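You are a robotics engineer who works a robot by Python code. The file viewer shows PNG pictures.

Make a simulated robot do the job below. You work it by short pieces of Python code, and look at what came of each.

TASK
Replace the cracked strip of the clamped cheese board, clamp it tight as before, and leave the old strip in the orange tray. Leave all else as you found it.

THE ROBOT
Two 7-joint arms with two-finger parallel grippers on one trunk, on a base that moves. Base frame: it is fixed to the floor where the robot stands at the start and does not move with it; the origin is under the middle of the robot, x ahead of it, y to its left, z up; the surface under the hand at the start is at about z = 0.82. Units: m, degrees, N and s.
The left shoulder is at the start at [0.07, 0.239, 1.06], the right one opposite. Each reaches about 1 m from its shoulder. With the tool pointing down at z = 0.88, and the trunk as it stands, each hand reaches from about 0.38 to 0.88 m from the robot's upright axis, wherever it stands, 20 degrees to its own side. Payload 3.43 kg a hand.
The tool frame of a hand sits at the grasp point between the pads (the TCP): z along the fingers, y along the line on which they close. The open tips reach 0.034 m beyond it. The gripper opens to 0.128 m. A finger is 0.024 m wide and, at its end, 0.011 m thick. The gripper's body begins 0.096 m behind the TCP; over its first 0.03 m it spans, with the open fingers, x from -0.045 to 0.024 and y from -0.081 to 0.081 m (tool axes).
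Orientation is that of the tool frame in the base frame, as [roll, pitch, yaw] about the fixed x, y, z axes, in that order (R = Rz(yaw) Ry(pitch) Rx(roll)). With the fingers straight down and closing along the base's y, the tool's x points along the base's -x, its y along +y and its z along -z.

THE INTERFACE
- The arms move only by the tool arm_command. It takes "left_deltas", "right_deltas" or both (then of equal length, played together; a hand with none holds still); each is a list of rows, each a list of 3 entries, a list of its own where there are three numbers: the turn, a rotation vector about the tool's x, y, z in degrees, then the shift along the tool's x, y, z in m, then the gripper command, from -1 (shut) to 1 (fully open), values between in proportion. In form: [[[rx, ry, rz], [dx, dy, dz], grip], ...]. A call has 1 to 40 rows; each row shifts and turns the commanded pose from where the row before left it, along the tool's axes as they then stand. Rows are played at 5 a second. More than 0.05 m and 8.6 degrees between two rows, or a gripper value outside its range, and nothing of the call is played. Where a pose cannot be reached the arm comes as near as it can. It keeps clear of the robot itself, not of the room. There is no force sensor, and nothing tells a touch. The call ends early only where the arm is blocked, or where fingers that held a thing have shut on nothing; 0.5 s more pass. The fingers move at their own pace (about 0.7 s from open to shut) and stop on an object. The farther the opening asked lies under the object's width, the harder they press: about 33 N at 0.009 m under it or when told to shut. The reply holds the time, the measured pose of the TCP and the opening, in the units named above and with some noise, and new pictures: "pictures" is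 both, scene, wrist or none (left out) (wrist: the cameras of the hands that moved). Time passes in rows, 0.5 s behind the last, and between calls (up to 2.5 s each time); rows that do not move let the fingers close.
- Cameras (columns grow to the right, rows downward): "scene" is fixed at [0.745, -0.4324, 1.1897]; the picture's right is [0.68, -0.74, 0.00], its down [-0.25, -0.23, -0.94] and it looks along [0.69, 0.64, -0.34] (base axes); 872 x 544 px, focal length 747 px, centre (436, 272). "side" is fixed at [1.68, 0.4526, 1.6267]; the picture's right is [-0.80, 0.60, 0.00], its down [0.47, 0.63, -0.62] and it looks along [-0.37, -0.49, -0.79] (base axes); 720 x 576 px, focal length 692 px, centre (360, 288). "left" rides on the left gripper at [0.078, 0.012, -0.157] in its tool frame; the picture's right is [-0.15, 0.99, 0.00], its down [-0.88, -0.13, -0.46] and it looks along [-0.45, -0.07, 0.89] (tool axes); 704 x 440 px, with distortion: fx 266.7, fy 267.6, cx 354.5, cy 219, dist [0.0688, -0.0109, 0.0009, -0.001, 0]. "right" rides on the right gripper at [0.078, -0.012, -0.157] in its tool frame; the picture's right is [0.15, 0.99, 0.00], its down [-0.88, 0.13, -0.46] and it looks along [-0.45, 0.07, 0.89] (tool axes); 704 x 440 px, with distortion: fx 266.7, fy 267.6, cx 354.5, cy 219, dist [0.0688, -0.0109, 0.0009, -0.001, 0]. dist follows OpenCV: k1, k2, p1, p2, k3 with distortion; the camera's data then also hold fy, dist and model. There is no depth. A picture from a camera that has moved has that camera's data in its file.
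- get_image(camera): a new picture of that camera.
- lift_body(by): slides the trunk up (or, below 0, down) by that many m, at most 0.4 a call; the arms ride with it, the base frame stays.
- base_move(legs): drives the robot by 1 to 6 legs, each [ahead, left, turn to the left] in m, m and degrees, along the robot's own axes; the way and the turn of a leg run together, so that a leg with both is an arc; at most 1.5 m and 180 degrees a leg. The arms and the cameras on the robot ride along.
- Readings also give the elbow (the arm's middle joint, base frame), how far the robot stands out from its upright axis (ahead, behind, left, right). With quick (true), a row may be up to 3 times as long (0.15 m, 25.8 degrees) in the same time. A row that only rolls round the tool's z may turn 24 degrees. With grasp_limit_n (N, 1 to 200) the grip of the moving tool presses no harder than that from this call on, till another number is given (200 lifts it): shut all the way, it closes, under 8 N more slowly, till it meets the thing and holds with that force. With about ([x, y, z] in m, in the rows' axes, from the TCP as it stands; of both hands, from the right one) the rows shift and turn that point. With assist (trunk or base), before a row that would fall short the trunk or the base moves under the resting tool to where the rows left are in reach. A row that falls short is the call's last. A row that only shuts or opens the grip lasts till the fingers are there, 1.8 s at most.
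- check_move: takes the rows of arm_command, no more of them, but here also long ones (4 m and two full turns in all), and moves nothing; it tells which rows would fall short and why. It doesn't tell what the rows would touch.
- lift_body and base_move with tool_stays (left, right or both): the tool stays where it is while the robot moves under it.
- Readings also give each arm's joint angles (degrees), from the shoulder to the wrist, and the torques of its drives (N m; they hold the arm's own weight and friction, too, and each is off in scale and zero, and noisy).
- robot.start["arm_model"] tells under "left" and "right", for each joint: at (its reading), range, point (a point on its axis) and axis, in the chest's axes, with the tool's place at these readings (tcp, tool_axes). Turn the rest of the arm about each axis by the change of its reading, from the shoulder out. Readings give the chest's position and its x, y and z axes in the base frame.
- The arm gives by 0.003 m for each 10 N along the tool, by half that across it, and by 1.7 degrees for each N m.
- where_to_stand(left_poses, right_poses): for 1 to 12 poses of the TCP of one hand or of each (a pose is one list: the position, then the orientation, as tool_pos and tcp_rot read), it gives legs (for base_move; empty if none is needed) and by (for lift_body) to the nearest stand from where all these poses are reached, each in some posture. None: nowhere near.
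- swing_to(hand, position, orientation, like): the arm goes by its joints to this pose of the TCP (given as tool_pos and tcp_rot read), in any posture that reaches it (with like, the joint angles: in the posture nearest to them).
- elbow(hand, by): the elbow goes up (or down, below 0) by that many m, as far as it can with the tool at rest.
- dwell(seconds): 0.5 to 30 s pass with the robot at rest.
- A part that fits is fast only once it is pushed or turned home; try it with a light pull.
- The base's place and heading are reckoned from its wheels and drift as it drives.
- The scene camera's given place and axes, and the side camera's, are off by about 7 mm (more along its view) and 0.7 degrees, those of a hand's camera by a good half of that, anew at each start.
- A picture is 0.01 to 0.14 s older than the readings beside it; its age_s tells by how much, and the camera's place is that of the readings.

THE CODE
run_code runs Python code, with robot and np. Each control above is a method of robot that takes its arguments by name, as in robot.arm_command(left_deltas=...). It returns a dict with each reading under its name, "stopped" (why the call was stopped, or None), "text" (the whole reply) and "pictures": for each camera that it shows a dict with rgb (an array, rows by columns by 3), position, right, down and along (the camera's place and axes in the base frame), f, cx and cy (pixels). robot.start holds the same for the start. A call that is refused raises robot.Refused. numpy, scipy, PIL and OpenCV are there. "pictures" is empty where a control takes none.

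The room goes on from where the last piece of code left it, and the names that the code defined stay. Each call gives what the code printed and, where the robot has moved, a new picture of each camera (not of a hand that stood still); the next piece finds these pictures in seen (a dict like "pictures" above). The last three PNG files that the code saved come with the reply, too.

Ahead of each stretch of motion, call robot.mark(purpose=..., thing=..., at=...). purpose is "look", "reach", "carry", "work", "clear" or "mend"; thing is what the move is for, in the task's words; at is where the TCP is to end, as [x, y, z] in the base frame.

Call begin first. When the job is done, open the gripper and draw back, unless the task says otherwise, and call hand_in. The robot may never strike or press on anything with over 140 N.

Request:
begin()

```text
The code runs in /workdir/runs/start0.
time: 0.0
left_tool_pos: [0.5844, 0.2623, 1.0498]
left_tcp_rot: [-179.9, -0.1, 180.0]
left_gripper_width: 0.128
left_joint angles: [101.6, 42.4, -70.8, 97.3, -77.1, 115.2, -120.8]
left_joint torques: [25.93, -0.44, 8.79, -1.0, 0.0, 0.02, -0.15]
left_elbow: [0.3952, 0.5061, 1.138]
right_tool_pos: [0.4765, -0.2146, 1.0875]
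right_tcp_rot: [-179.9, -0.2, 179.9]
right_gripper_width: 0.1279
right_joint angles: [106.7, 41.9, -66.8, 113.1, -63.0, 115.1, -100.0]
right_joint torques: [20.27, -3.04, 7.67, -1.81, 0.32, 0.13, 0.16]
right_elbow: [0.391, -0.5051, 1.1719]
trunk travel left (down, up): [-0.54, 0.4]
robot x, y, heading: [0.0006, -0.0029, 0.2]
stands out: [0.64, 0.299, 0.588, 0.583]
chest position: [0.0041, 0.001, 1.0596]
chest axes: [[1.0, 0.0, -0.0041], [0.0, 1.0, -0.0001], [0.0041, 0.0001, 1.0]]
at 0 s; pictures: scene, right, left, side
```

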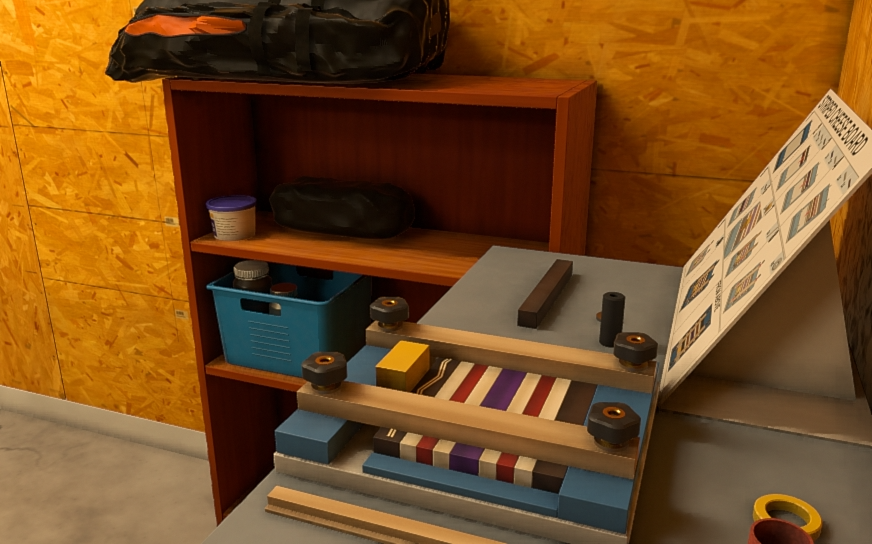

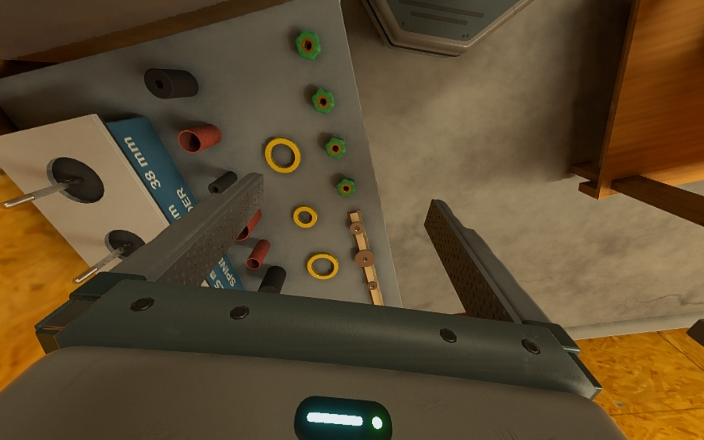

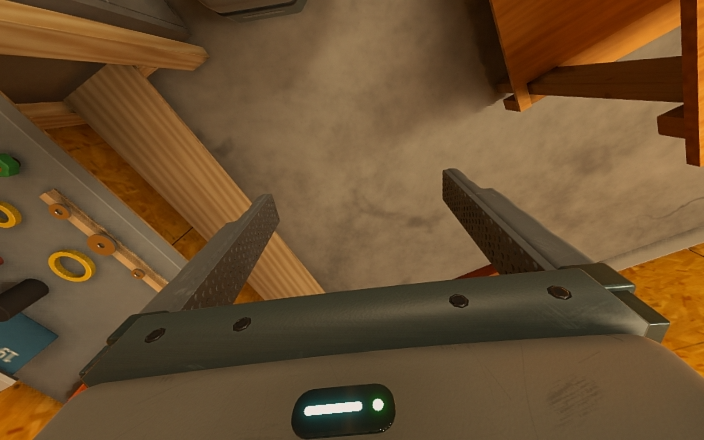

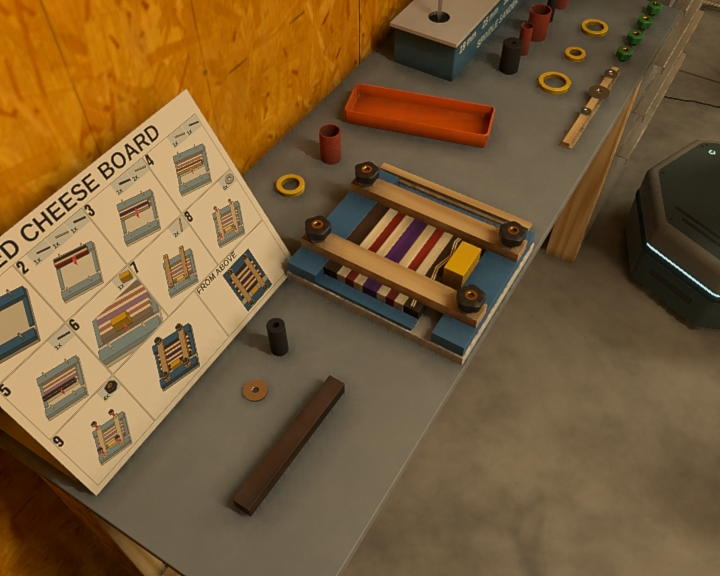

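```python
from PIL import Image
import cv2
print(robot.start.keys())
P=robot.start['pictures']
for k,v in P.items():
    print(k,{a:(b if a!='rgb' else b.shape) for a,b in v.items()})
def crop(im,box,s,name):
    I=Image.fromarray(im).crop(box); I=I.resize((int(I.width*s),int(I.height*s)),Image.LANCZOS); I.save(name)
crop(P['side']['rgb'],(0,80,300,500),3.4,'a.png')
crop(P['side']['rgb'],(270,140,550,380),4.5,'b.png')
crop(P['scene']['rgb'],(250,270,690,544),3.2,'c.png')
print(robot.start['arm_model'])
```

```text
dict_keys(['stopped', 'text', 'time', 'left_tool_pos', 'left_tcp_rot', 'left_gripper_width', 'left_joint angles', 'left_joint torques', 'left_elbow', 'right_tool_pos', 'right_tcp_rot', 'right_gripper_width', 'right_joint angles', 'right_joint torques', 'right_elbow', 'trunk travel left (down, up)', 'robot x, y, heading', 'stands out', 'chest position', 'chest axes', 'pictures', 'arm_model'])
scene {'position': array([ 0.745 , -0.4324,  1.1897]), 'right': array([ 0.677, -0.736,  0.   ]), 'down': array([-0.2502, -0.2301, -0.9405]), 'along': array([ 0.6922,  0.6367, -0.3399]), 'f': 747.3, 'cx': 436.0, 'cy': 272.0, 'age_s': 0.095, 'rgb': (544, 872, 3)}
right {'position': array([ 0.3983, -0.2267,  1.2443]), 'right': array([-1.451e-01,  9.894e-01, -7.000e-04]), 'down': array([0.8812, 0.1296, 0.4546]), 'along': array([ 0.4499,  0.0654, -0.8907]), 'f': 266.7, 'cx': 354.5, 'cy': 219.0, 'fy': 267.6, 'dist': array([ 0.0688, -0.0109,  0.0009, -0.001 ,  0.    ]), 'model': 'radial', 'age_s': 0.081, 'rgb': (440, 704, 3)}
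left {'position': array([0.5086, 0.275 , 1.2075]), 'right': array([ 1.462e-01,  9.893e-01, -4.000e-04]), 'down': array([ 0.8808, -0.1299,  0.4553]), 'along': array([ 0.4504, -0.067 , -0.8903]), 'f': 266.7, 'cx': 354.5, 'cy': 219.0, 'fy': 267.6, 'dist': array([ 0.0688, -0.0109,  0.0009, -0.001 ,  0.    ]), 'model': 'radial', 'age_s': 0.084, 'rgb': (440, 704, 3)}
side {'position': array([1.68  , 0.4526, 1.6267]), 'right': array([-0.7998,  0.6002,  0.    ]), 'down': array([ 0.4724,  0.6295, -0.6169]), 'along': array([-0.3703, -0.4934, -0.787 ]), 'f': 692.2, 'cx': 360.0, 'cy': 288.0, 'age_s': 0.082, 'rgb': (576, 720, 3)}
{'left': {'at': [101.59, 42.38, -70.83, 97.25, -77.13, 115.21, -120.78], 'range': [[-66.0, 170.0], [-23.0, 147.0], [-147.0, 147.0], [2.0, 144.0], [-164.0, 164.0], [-115.0, 115.0], [-172.0, 172.0]], 'point': [[0.0657, 0.1632, 0.0006], [0.0657, 0.2393, 0.0007], [0.1586, 0.326, 0.0201], [0.3935, 0.5053, 0.0803], [0.4688, 0.4405, 0.1333], [0.5741, 0.2626, 0.2315], [0.5745, 0.2626, 0.1765]], 'axis': [[0.0, -1.0, -0.0001], [-0.2049, -0.0001, 0.9788], [-0.723, -0.674, -0.1514], [0.4102, -0.2425, -0.8791], [-0.4601, 0.7773, -0.4291], [0.859, 0.512, 0.0063], [-0.0072, -0.0002, 1.0]], 'slides': [False, False, False, False, False, False, False], 'tcp': [0.5758, 0.2627, -0.0045], 'tool_axes': [[-1.0, -0.0002, -0.0072], [-0.0002, 1.0, 0.0002], [0.0072, 0.0002, -1.0]]}, 'right': {'at': [106.7, 41.91, -66.83, 113.15, -62.97, 115.11, -99.98], 'range': [[-66.0, 170.0], [-23.0, 147.0], [-147.0, 147.0], [2.0, 144.0], [-164.0, 164.0], [-115.0, 115.0], [-172.0, 172.0]], 'point': [[0.0657, -0.1634, 0.0006], [0.0657, -0.2395, 0.0006], [0.1572, -0.3254, 0.0285], [0.3861, -0.5034, 0.1116], [0.4302, -0.4186, 0.171], [0.4657, -0.2145, 0.2684], [0.4661, -0.2145, 0.2134]], 'axis': [[0.0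, -1.0, -0.0001], [0.2912, 0.0001, -0.9567], [0.7119, -0.668, 0.2167], [-0.5192, -0.2929, 0.8029], [0.1549, 0.8916, 0.4254], [-0.9846, 0.1745, -0.0071], [0.0072, 0.0, -1.0]], 'slides': [False, False, False, False, False, False, False], 'tcp': [0.4674, -0.2145, 0.0324], 'tool_axes': [[-1.0, 0.0012, -0.0072], [0.0012, 1.0, 0.0], [0.0072, 0.0, -1.0]]}}
at 0 s; pictures: a.png, b.png, c.png
```

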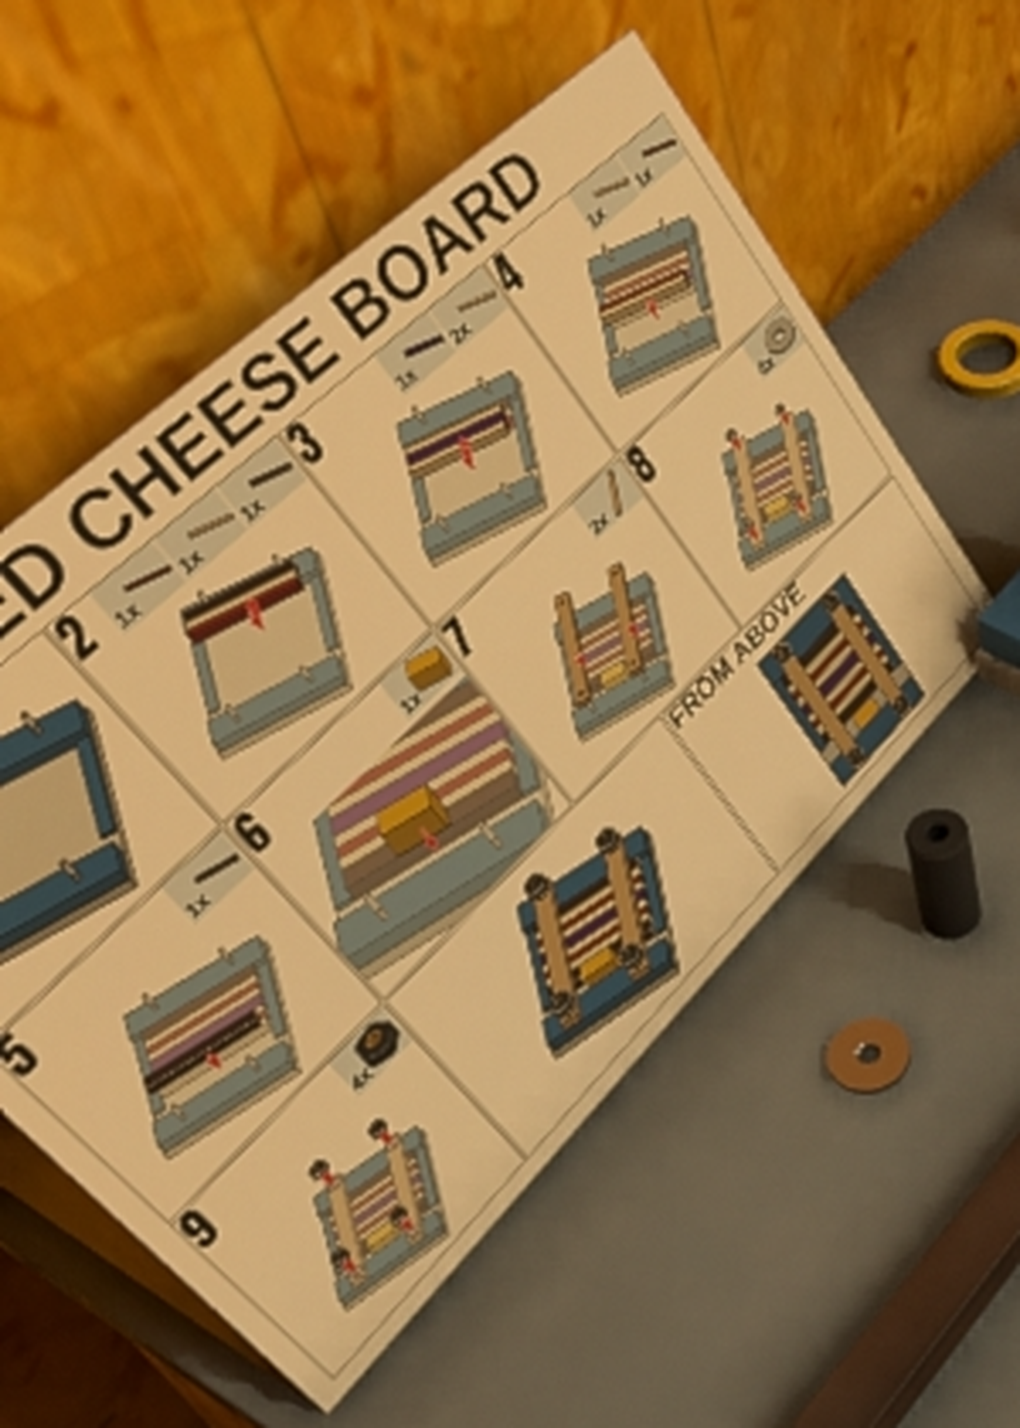

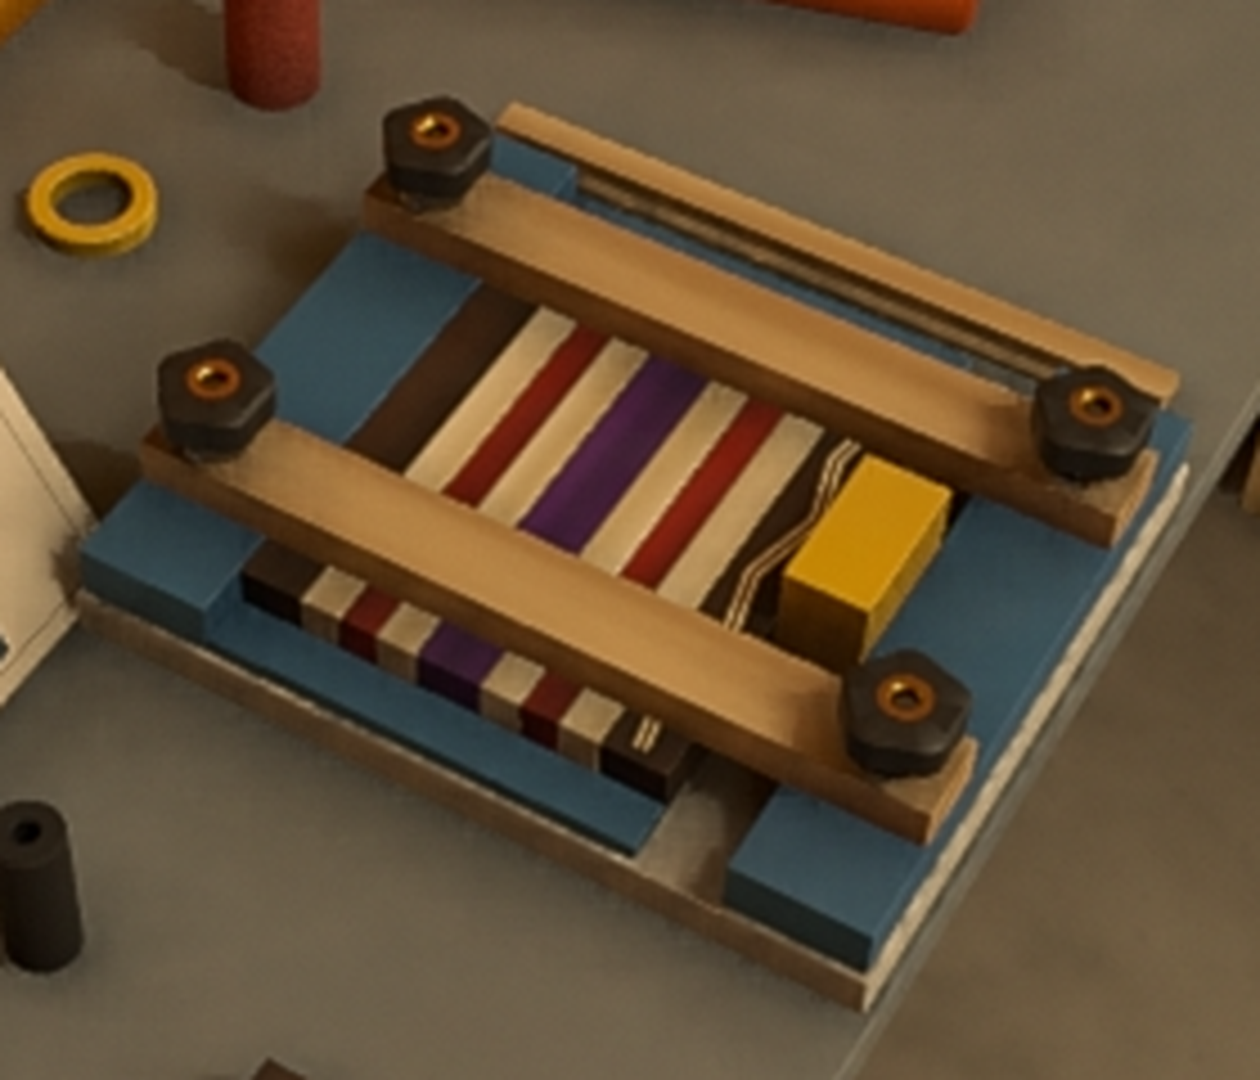

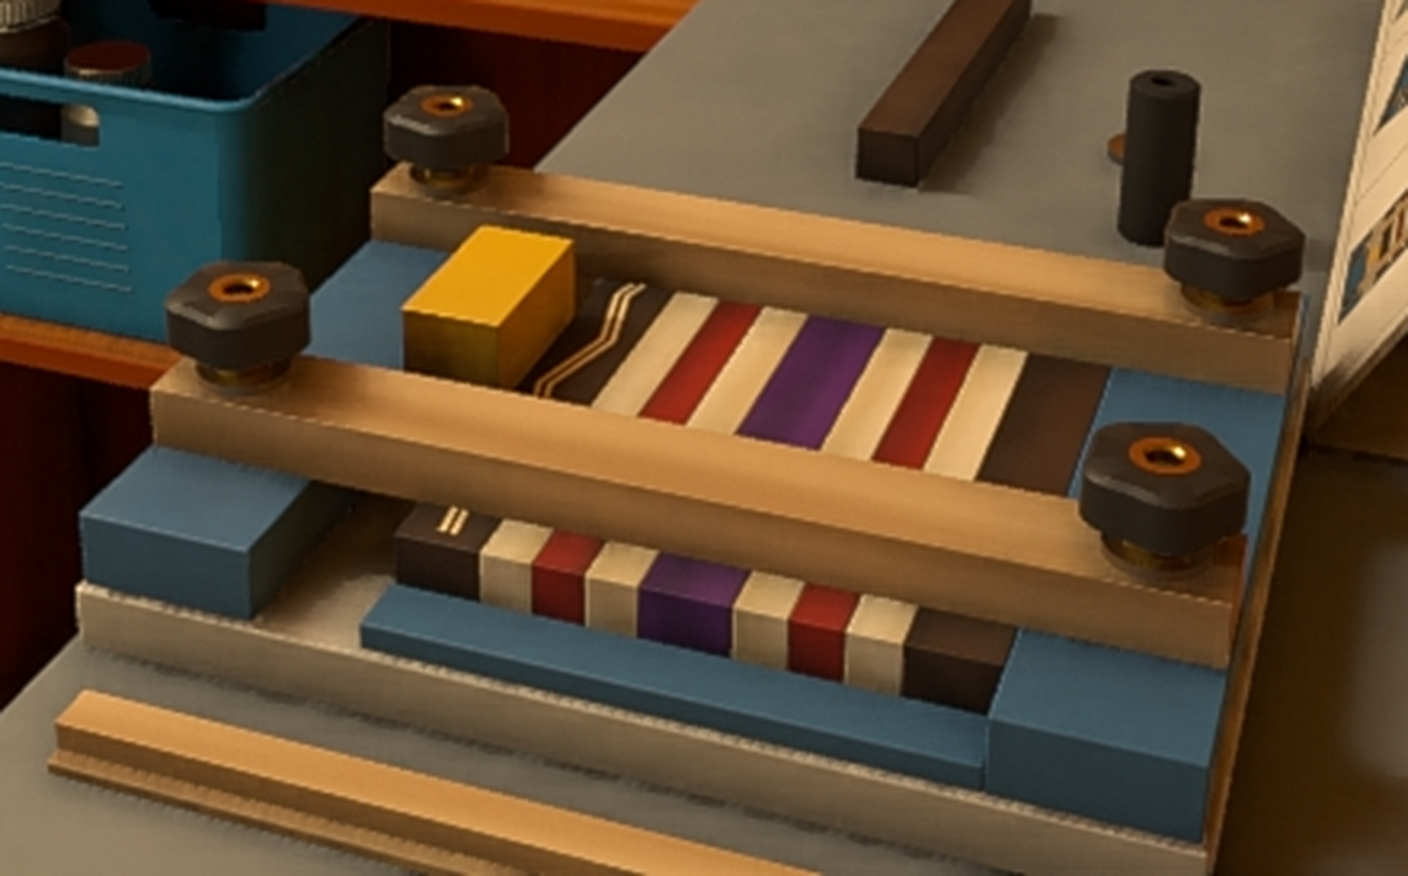

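```python
def avg(cam,n=8):
    ims=[]
    for i in range(n):
        r=robot.get_image(camera=cam); p=r['pictures'][cam]; ims.append(p['rgb'].astype(np.float32))
    p=dict(p); p['rgb']=np.clip(np.mean(ims,0),0,255).astype(np.uint8); return p
S0=avg('side'); C0=avg('scene')
r=robot.get_image(camera='side'); print(r['text'])
def ray(p,u,v):
    if 'dist' in p:
        K=np.array([[p['f'],0,p['cx']],[0,p['fy'],p['cy']],[0,0,1]])
        x,y=cv2.undistortPoints(np.array([[[u,v]]],float),K,np.array(p['dist']))[0,0]
    else: x=(u-p['cx'])/p['f']; y=(v-p['cy'])/p['f']
    d=p['right']*x+p['down']*y+p['along']; return np.array(p['position']),d/np.linalg.norm(d)
def onz(p,u,v,z):
    o,d=ray(p,u,v); return o+d*(z-o[2])/d[2]
def tri(*obs):
    A=np.zeros((3,3));b=np.zeros(3);R=[ray(*o) for o in obs]
    for o,d in R:
        M=np.eye(3)-np.outer(d,d);A+=M;b+=M@o
    X=np.linalg.solve(A,b); return X,[float(np.linalg.norm(np.cross(X-o,d))) for o,d in R]
def proj(p,X):
    X=np.atleast_2d(X)-p['position']; c=np.stack([X@p['right'],X@p['down'],X@p['along']],1)
    if 'dist' in p:
        K=np.array([[p['f'],0,p['cx']],[0,p['fy'],p['cy']],[0,0,1]])
        return cv2.projectPoints(c,np.zeros(3),np.zeros(3),K,np.array(p['dist']))[0][:,0]
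    return np.stack([p['cx']+p['f']*c[:,0]/c[:,2],p['cy']+p['f']*c[:,1]/c[:,2]],1)
np.set_printoptions(precision=4,suppress=True)
sb=lambda x,y:(270+x/4.5,140+y/4.5)
sc=lambda x,y:(250+x/3.2,270+y/3.2)
pairs={'k_backNear':(sb(434,128),sc(1165,456)),'k_backFar':(sb(212,377),sc(1233,220)),'k_frontNear':(sb(1096,404),sc(241,288)),'k_frontFar':(sb(905,696),sc(447,105)),
'w1':(sb(869,454),sc(497,325)),'w2':(sb(951,492),sc(403,309)),'w3':(sb(868,612),sc(484,226)),'w4':(sb(783,572),sc(574,239)),
'blk':((276,322),(613,295)),'st1':((331,375),(537,313)),'st2':((345,383),(519,310))}
for k,(a,b) in pairs.items(): print(k,*tri((S0,*a),(C0,*b)))
# sheet
src=np.float32([[186,89],[291,256],[96,495],[-70,300]])
crop(S0['rgb'],(0,80,300,500),3.4,'a.png')
crop(C0['rgb'],(650,80,872,410),4,'b.png')
crop(S0['rgb'],(320,0,700,180),3.5,'c.png')
```

```text
taken
k_backNear [ 1.1915 -0.193   0.8988] [0.007407011102416171, 0.007407011102416095]
k_backFar [ 1.3192 -0.1418  0.8992] [0.0069343433958047734, 0.006934343395804512]
k_frontNear [1.1047 0.0391 0.8986] [0.00752788012984047, 0.007527880129840505]
k_frontFar [1.2319 0.0894 0.8993] [0.006833859811717052, 0.0068338598117172146]
w1 [ 1.1619 -0.0012  0.8788] [0.00762004753424642, 0.007620047534246207]
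w2 [1.152  0.0266 0.8783] [0.00765992605543463, 0.007659926055434547]
w3 [1.206  0.0476 0.8786] [0.007236300388758332, 0.007236300388758593]
w4 [1.2165 0.0198 0.8793] [0.007226973477856383, 0.007226973477856239]
blk [ 1.4534 -0.0443  0.877 ] [0.005987188525994451, 0.005987188525994416]
st1 [1.431  0.0444 0.8369] [0.007922581092192967, 0.007922581092192644]
st2 [1.4236 0.0656 0.8373] [0.007864143636095155, 0.007864143636095531]
at 0 s; pictures: a.png, b.png, c.png
```

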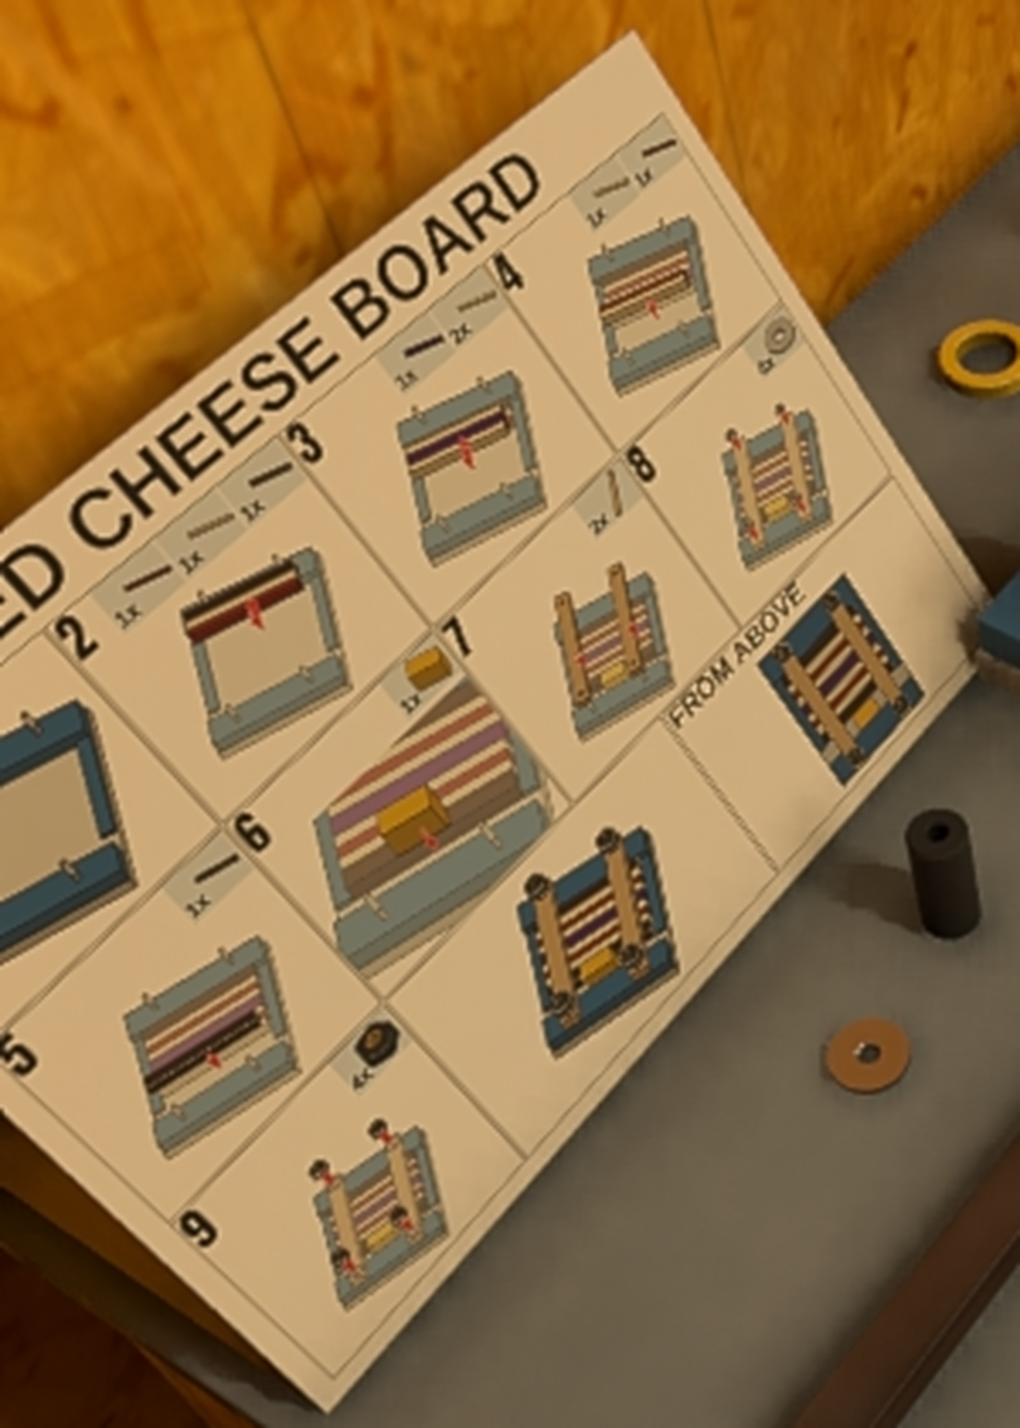

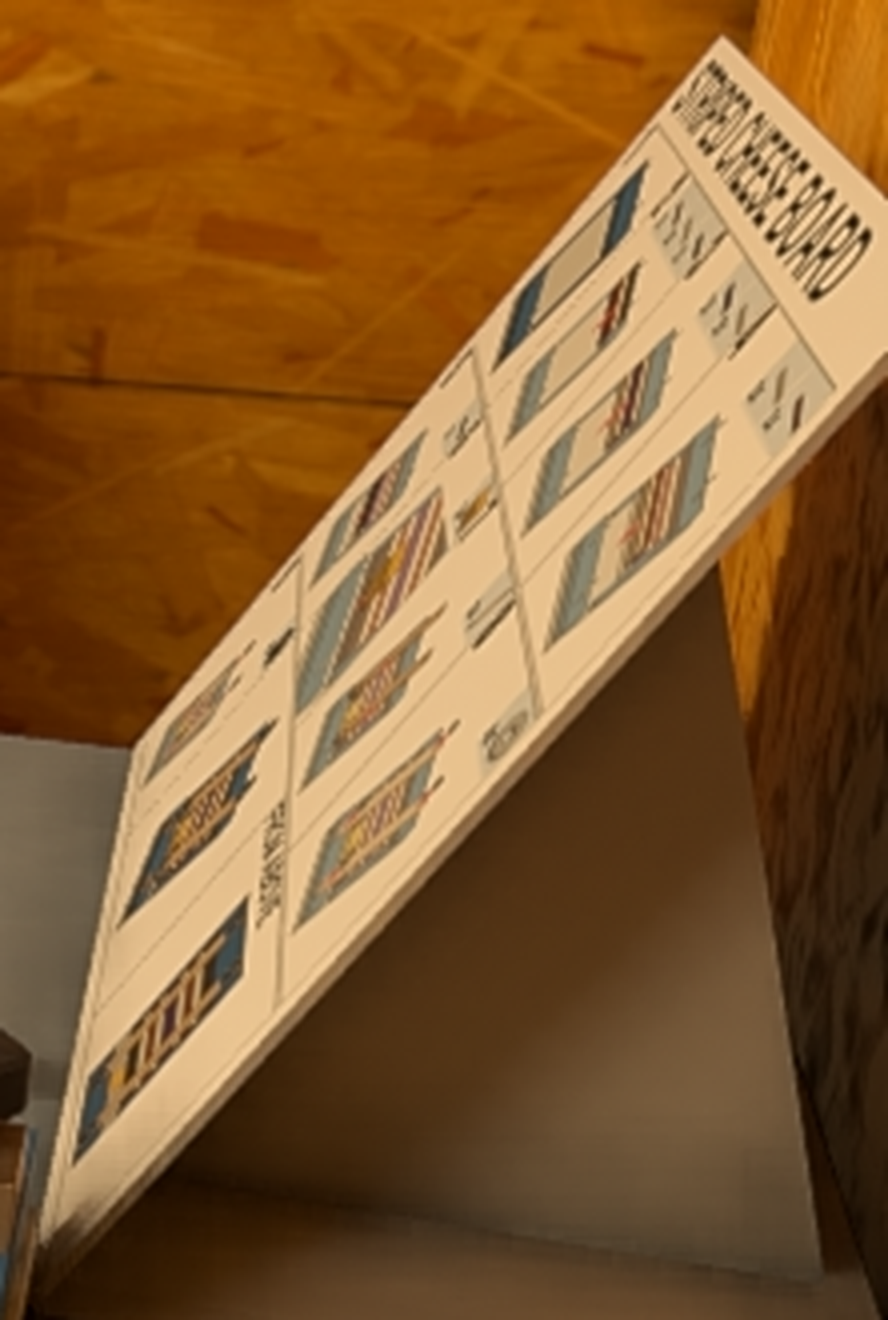

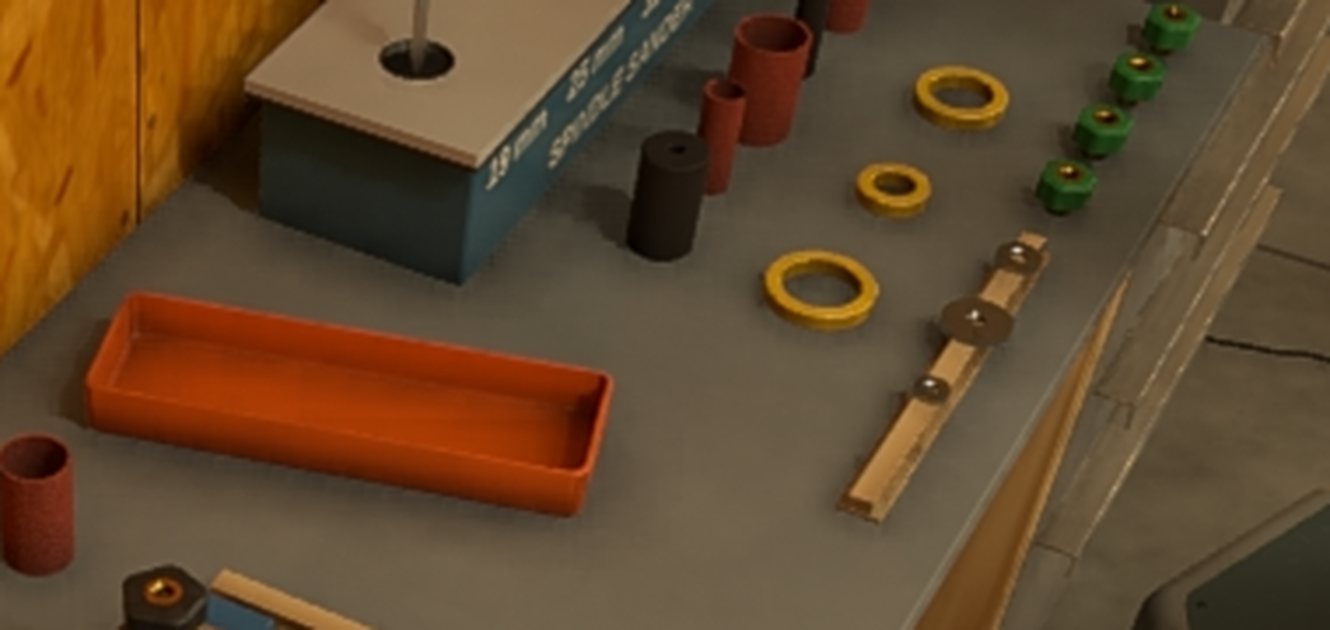

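```python
def ortho(p,z,x0,x1,y0,y1,res,grid=0.1,R=None,o=None):
    xs=np.arange(x0,x1,res); ys=np.arange(y1,y0,-res)
    X,Y=np.meshgrid(xs,ys); Pn=np.stack([X.ravel(),Y.ravel(),np.full(X.size,z)],1)
    if R is not None: Pn=Pn@R.T+o
    uv=proj(p,Pn).astype(np.float32)
    D=Pn-p['position']; c=(D@p['along'])/np.linalg.norm(D,axis=1)
    uv[c<0.5]=-10
    im=cv2.remap(p['rgb'],uv[:,0].reshape(X.shape)-.5,uv[:,1].reshape(X.shape)-.5,cv2.INTER_CUBIC)
    im=np.ascontiguousarray(im)
    if grid:
        for g in np.arange(np.ceil(x0/grid)*grid,x1,grid):
            u=int(round((g-x0)/res)); ov=im.copy(); cv2.line(ov,(u,0),(u,im.shape[0]),(0,255,255),1); im=cv2.addWeighted(ov,.3,im,.7,0); cv2.putText(im,'%.2f'%g,(u+1,10),0,.35,(255,255,255))
        for g in np.arange(np.ceil(y0/grid)*grid,y1,grid):
            v=int(round((y1-g)/res)); ov=im.copy(); cv2.line(ov,(0,v),(im.shape[1],v),(0,255,255),1); im=cv2.addWeighted(ov,.3,im,.7,0); cv2.putText(im,'%.2f'%g,(1,v-2),0,.35,(255,255,255))
    return im
Image.fromarray(ortho(S0,0.82,0.3,1.9,-0.7,0.5,0.0013)).save('a.png')
a=ortho(P['left'],0,-0.5,3,-1,2.5,0.004,.5);b=ortho(S0,0,-0.5,3,-1,2.5,0.004,.5);c=ortho(C0,0,-0.5,3,-1,2.5,0.004,.5);d=ortho(P['right'],0,-0.5,3,-1,2.5,0.004,.5)
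Image.fromarray(np.vstack([np.hstack([a,b]),np.hstack([c,d])])).save('b.png')
Image.fromarray(np.vstack([P['left']['rgb'],P['right']['rgb']])).resize((1408,1760)).save('c.png')
```

```text
at 0 s; pictures: a.png, b.png, c.png
```

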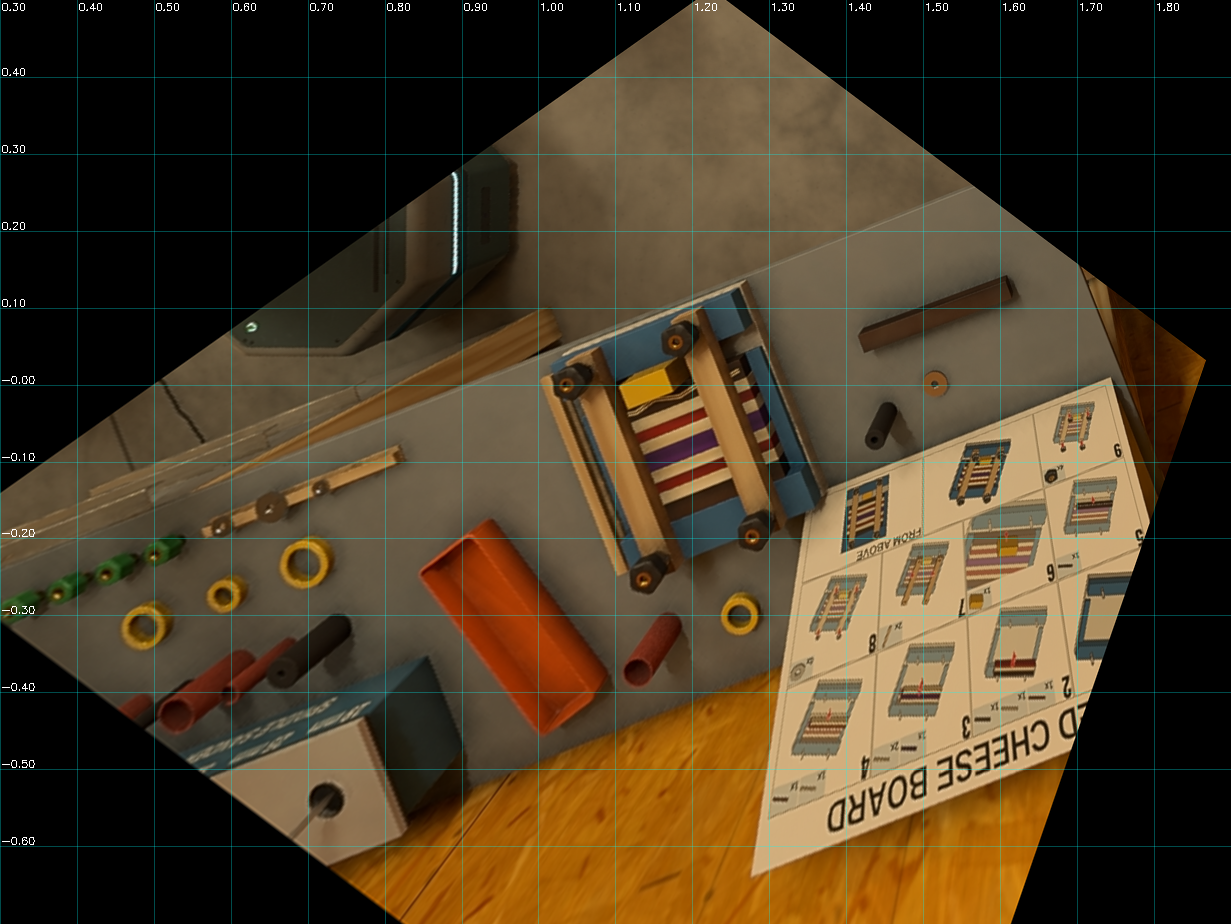

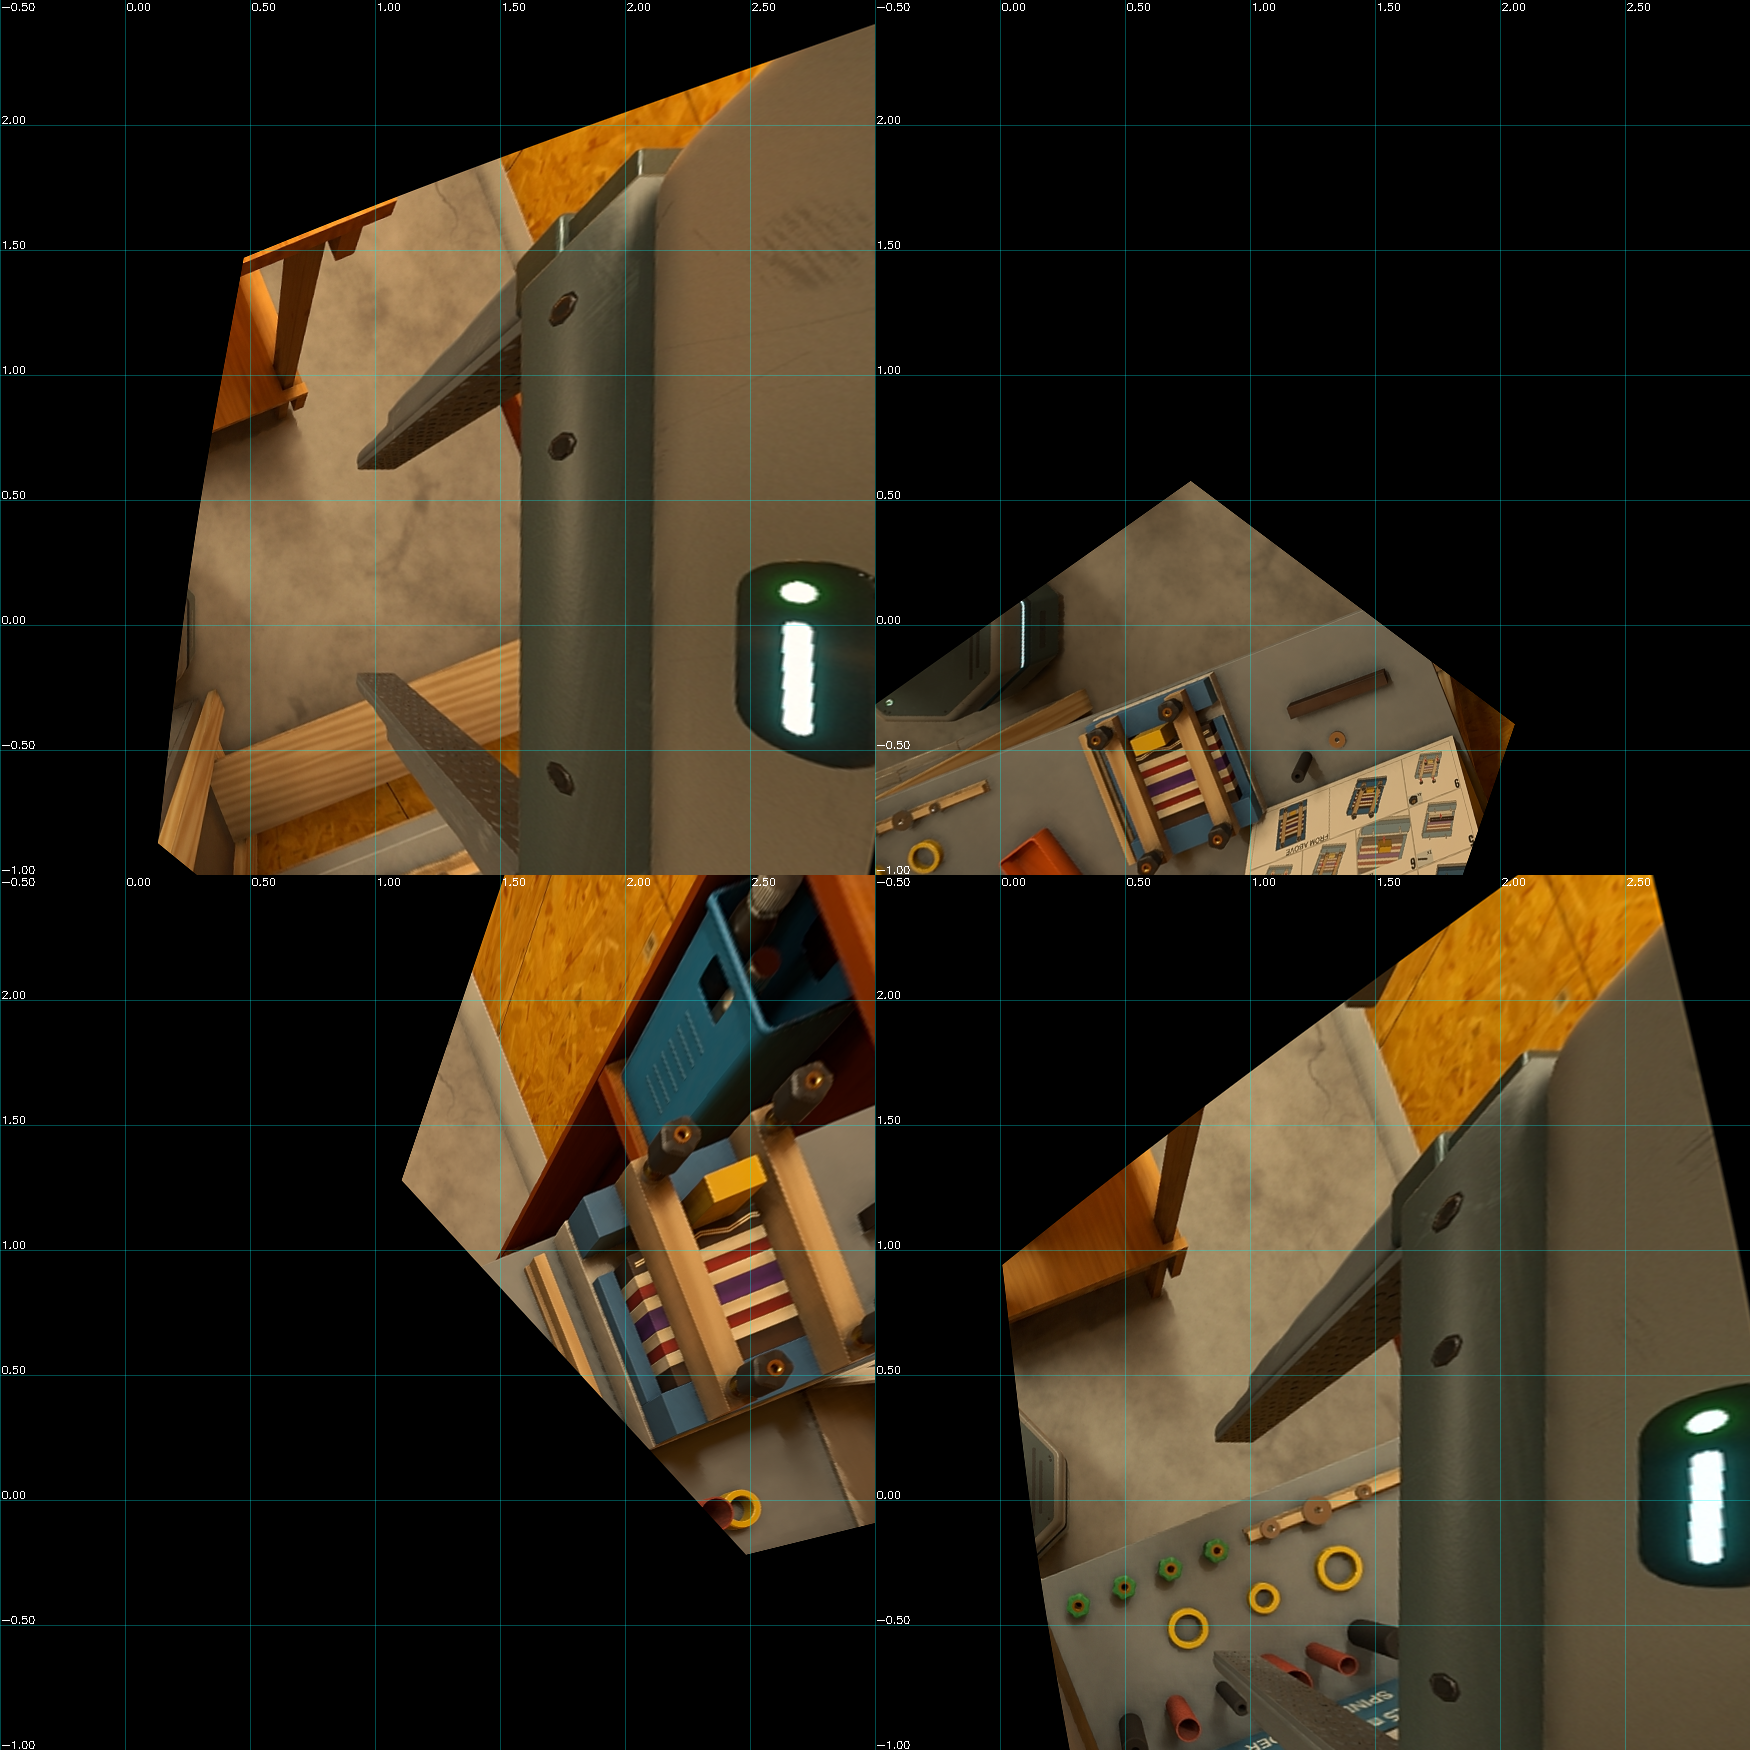

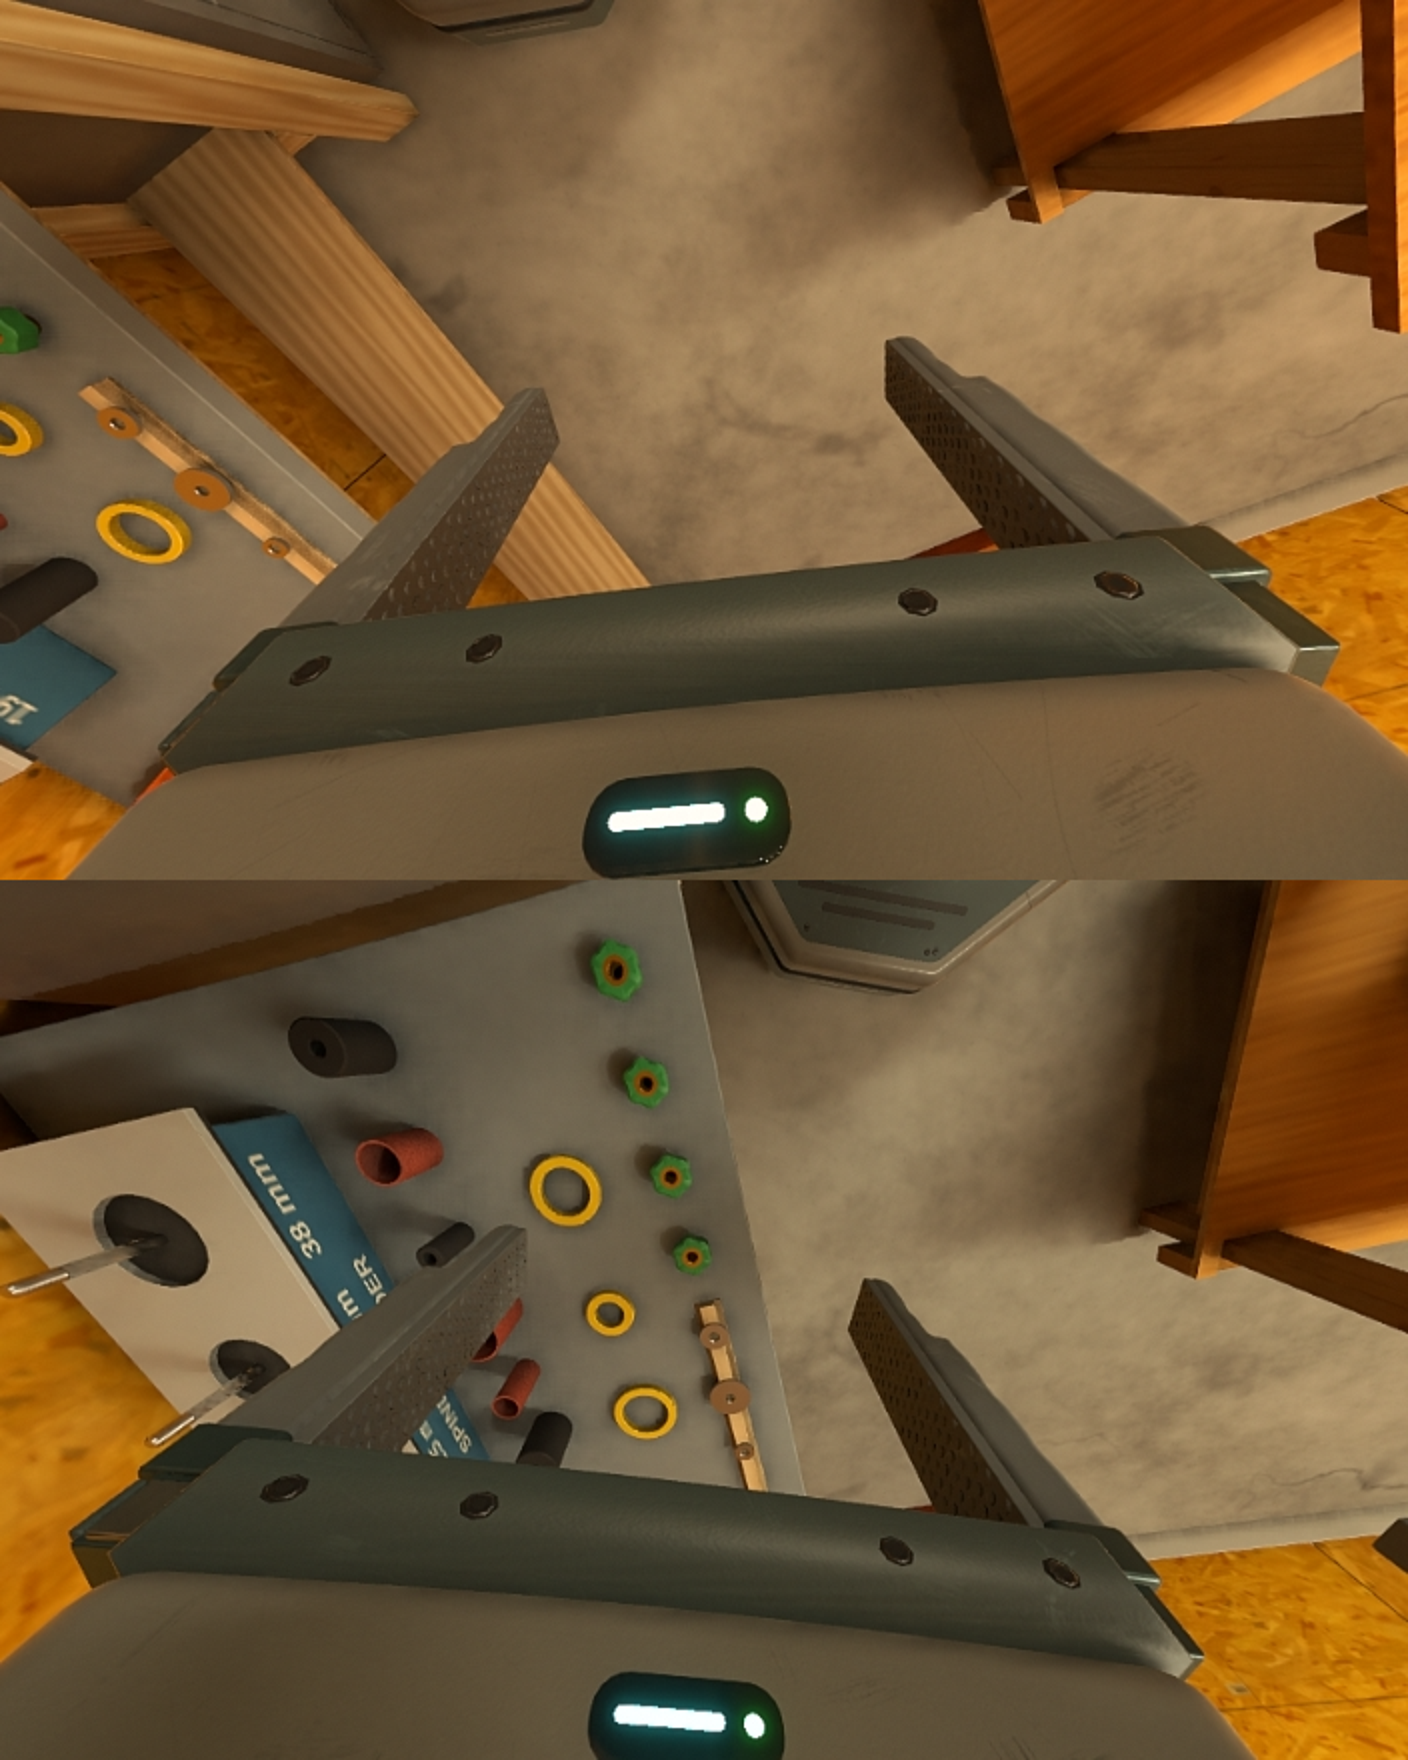

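```python
from scipy.spatial.transform import Rotation as Rot
TH=-68.6
RB=Rot.from_euler('z',TH,degrees=True).as_matrix(); OB=np.array([1.212,-0.052,0])
toB=lambda X:(np.array(X)-OB)@RB
toW=lambda X:np.array(X)@RB.T+OB
def onplaneB(p,u,v,ax,val):
    o,d=ray(p,u,v); o=toB(o); d=d@RB; return o+d*(val-o[ax])/d[ax]
print('shelf foot',toB(onz(C0,218,525,0)))
Ys=toB(onz(C0,218,525,0))[1]
for n,uv in dict(topL=(163,80),topR=(570,97),bagL=(106,75),bagtop=(200,0),bagR=(445,60),bin=(207,286),tub=(207,205)).items(): print(n,onplaneB(C0,*uv,1,Ys))
L,R_=P['left'],P['right']
print('table low corner',toB(tri((L,1043/2,222/2),(R_,1198/2,(1277-880)/2))[0]))
print('leg foot',toB(onz(L,992/2,184/2,0)),toB(onz(R_,1141/2,(1222-880)/2,0)))
for z in (.7,.8,.9): print('top corner',toB(onz(L,1375/2,328/2,z)),toB(onz(L,1316/2,265/2,z-.06)))
print('bench edge',toB(onz(S0,340,574,.82)),toB(onz(S0,660,50,.82)), 'leg',toB(onz(L,416/2,112/2,0)))
print('sheet',toB(tri((S0,96,495),(C0,684,266))[0]),toB(tri((S0,291,256),(C0,659,393))[0]), onplaneB(S0,186,89,1,0.1), onplaneB(C0,831,89,1,.52))
print('spindle',toB(tri((L,115/2,672/2),(S0,452,81))[0]))
print('robot',toB([0,0,0]))
for z in (1.0,1.05): print(toB(onz(R_,10/2,(1290-880)/2,z)),toB(onz(R_,150/2,(1442-880)/2,z)))
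print(toB(onz(R_,152/2,(1243-880)/2,.89)),toB(onz(R_,252/2,(1375-880)/2,.89)))
Image.fromarray(ortho(S0,0.82,-0.3,0.4,-0.7,0.6,0.001,.1,RB,OB)).rotate(90,expand=True).save('a.png')
Image.fromarray(np.hstack([ortho(S0,0.853,-0.18,0.18,-0.2,0.18,0.0005,.05,RB,OB),ortho(C0,0.853,-0.18,0.18,-0.2,0.18,0.0005,.05,RB,OB)])).save('b.png')
```

```text
shelf foot [-0.8474  0.6263  0.    ]
topL [-0.8511  0.6263  1.047 ]
topR [-0.0547  0.6263  1.0484]
bagL [-0.9918  0.6263  1.0519]
bagtop [-0.7448  0.6263  1.193 ]
bagR [-0.2659  0.6263  1.0994]
bin [-0.8008  0.6263  0.6252]
tub [-0.7784  0.6263  0.8036]
table low corner [-1.0174 -0.1566  0.179 ]
leg foot [-1.0279 -0.2123  0.    ] [-1.0224 -0.2201  0.    ]
top corner [-1.0124 -0.1075  0.7   ] [-1.0218 -0.1545  0.64  ]
top corner [-0.9235 -0.1919  0.8   ] [-0.9406 -0.2217  0.74  ]
top corner [-0.8346 -0.2762  0.9   ] [-0.8594 -0.2888  0.84  ]
bench edge [-0.1613  0.4395  0.82  ] [-0.1617 -0.7593  0.82  ] leg [-0.1172 -0.8708 -0.    ]
sheet [0.1429 0.518  0.8232] [0.1508 0.0949 0.8357] [0.2847 0.1    1.0851] [0.3006 0.52   1.0851]
spindle [ 0.1438 -0.4318  0.8286]
robot [-0.4906 -1.1095  0.    ]
[ 0.2069 -0.7877  1.    ] [ 0.2079 -0.6952  1.    ]
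[ 0.137  -0.7945  1.05  ] [ 0.1379 -0.721   1.05  ]
[ 0.2519 -0.7823  0.89  ] [ 0.2531 -0.6763  0.89  ]
at 0 s; pictures: a.png, b.png
```

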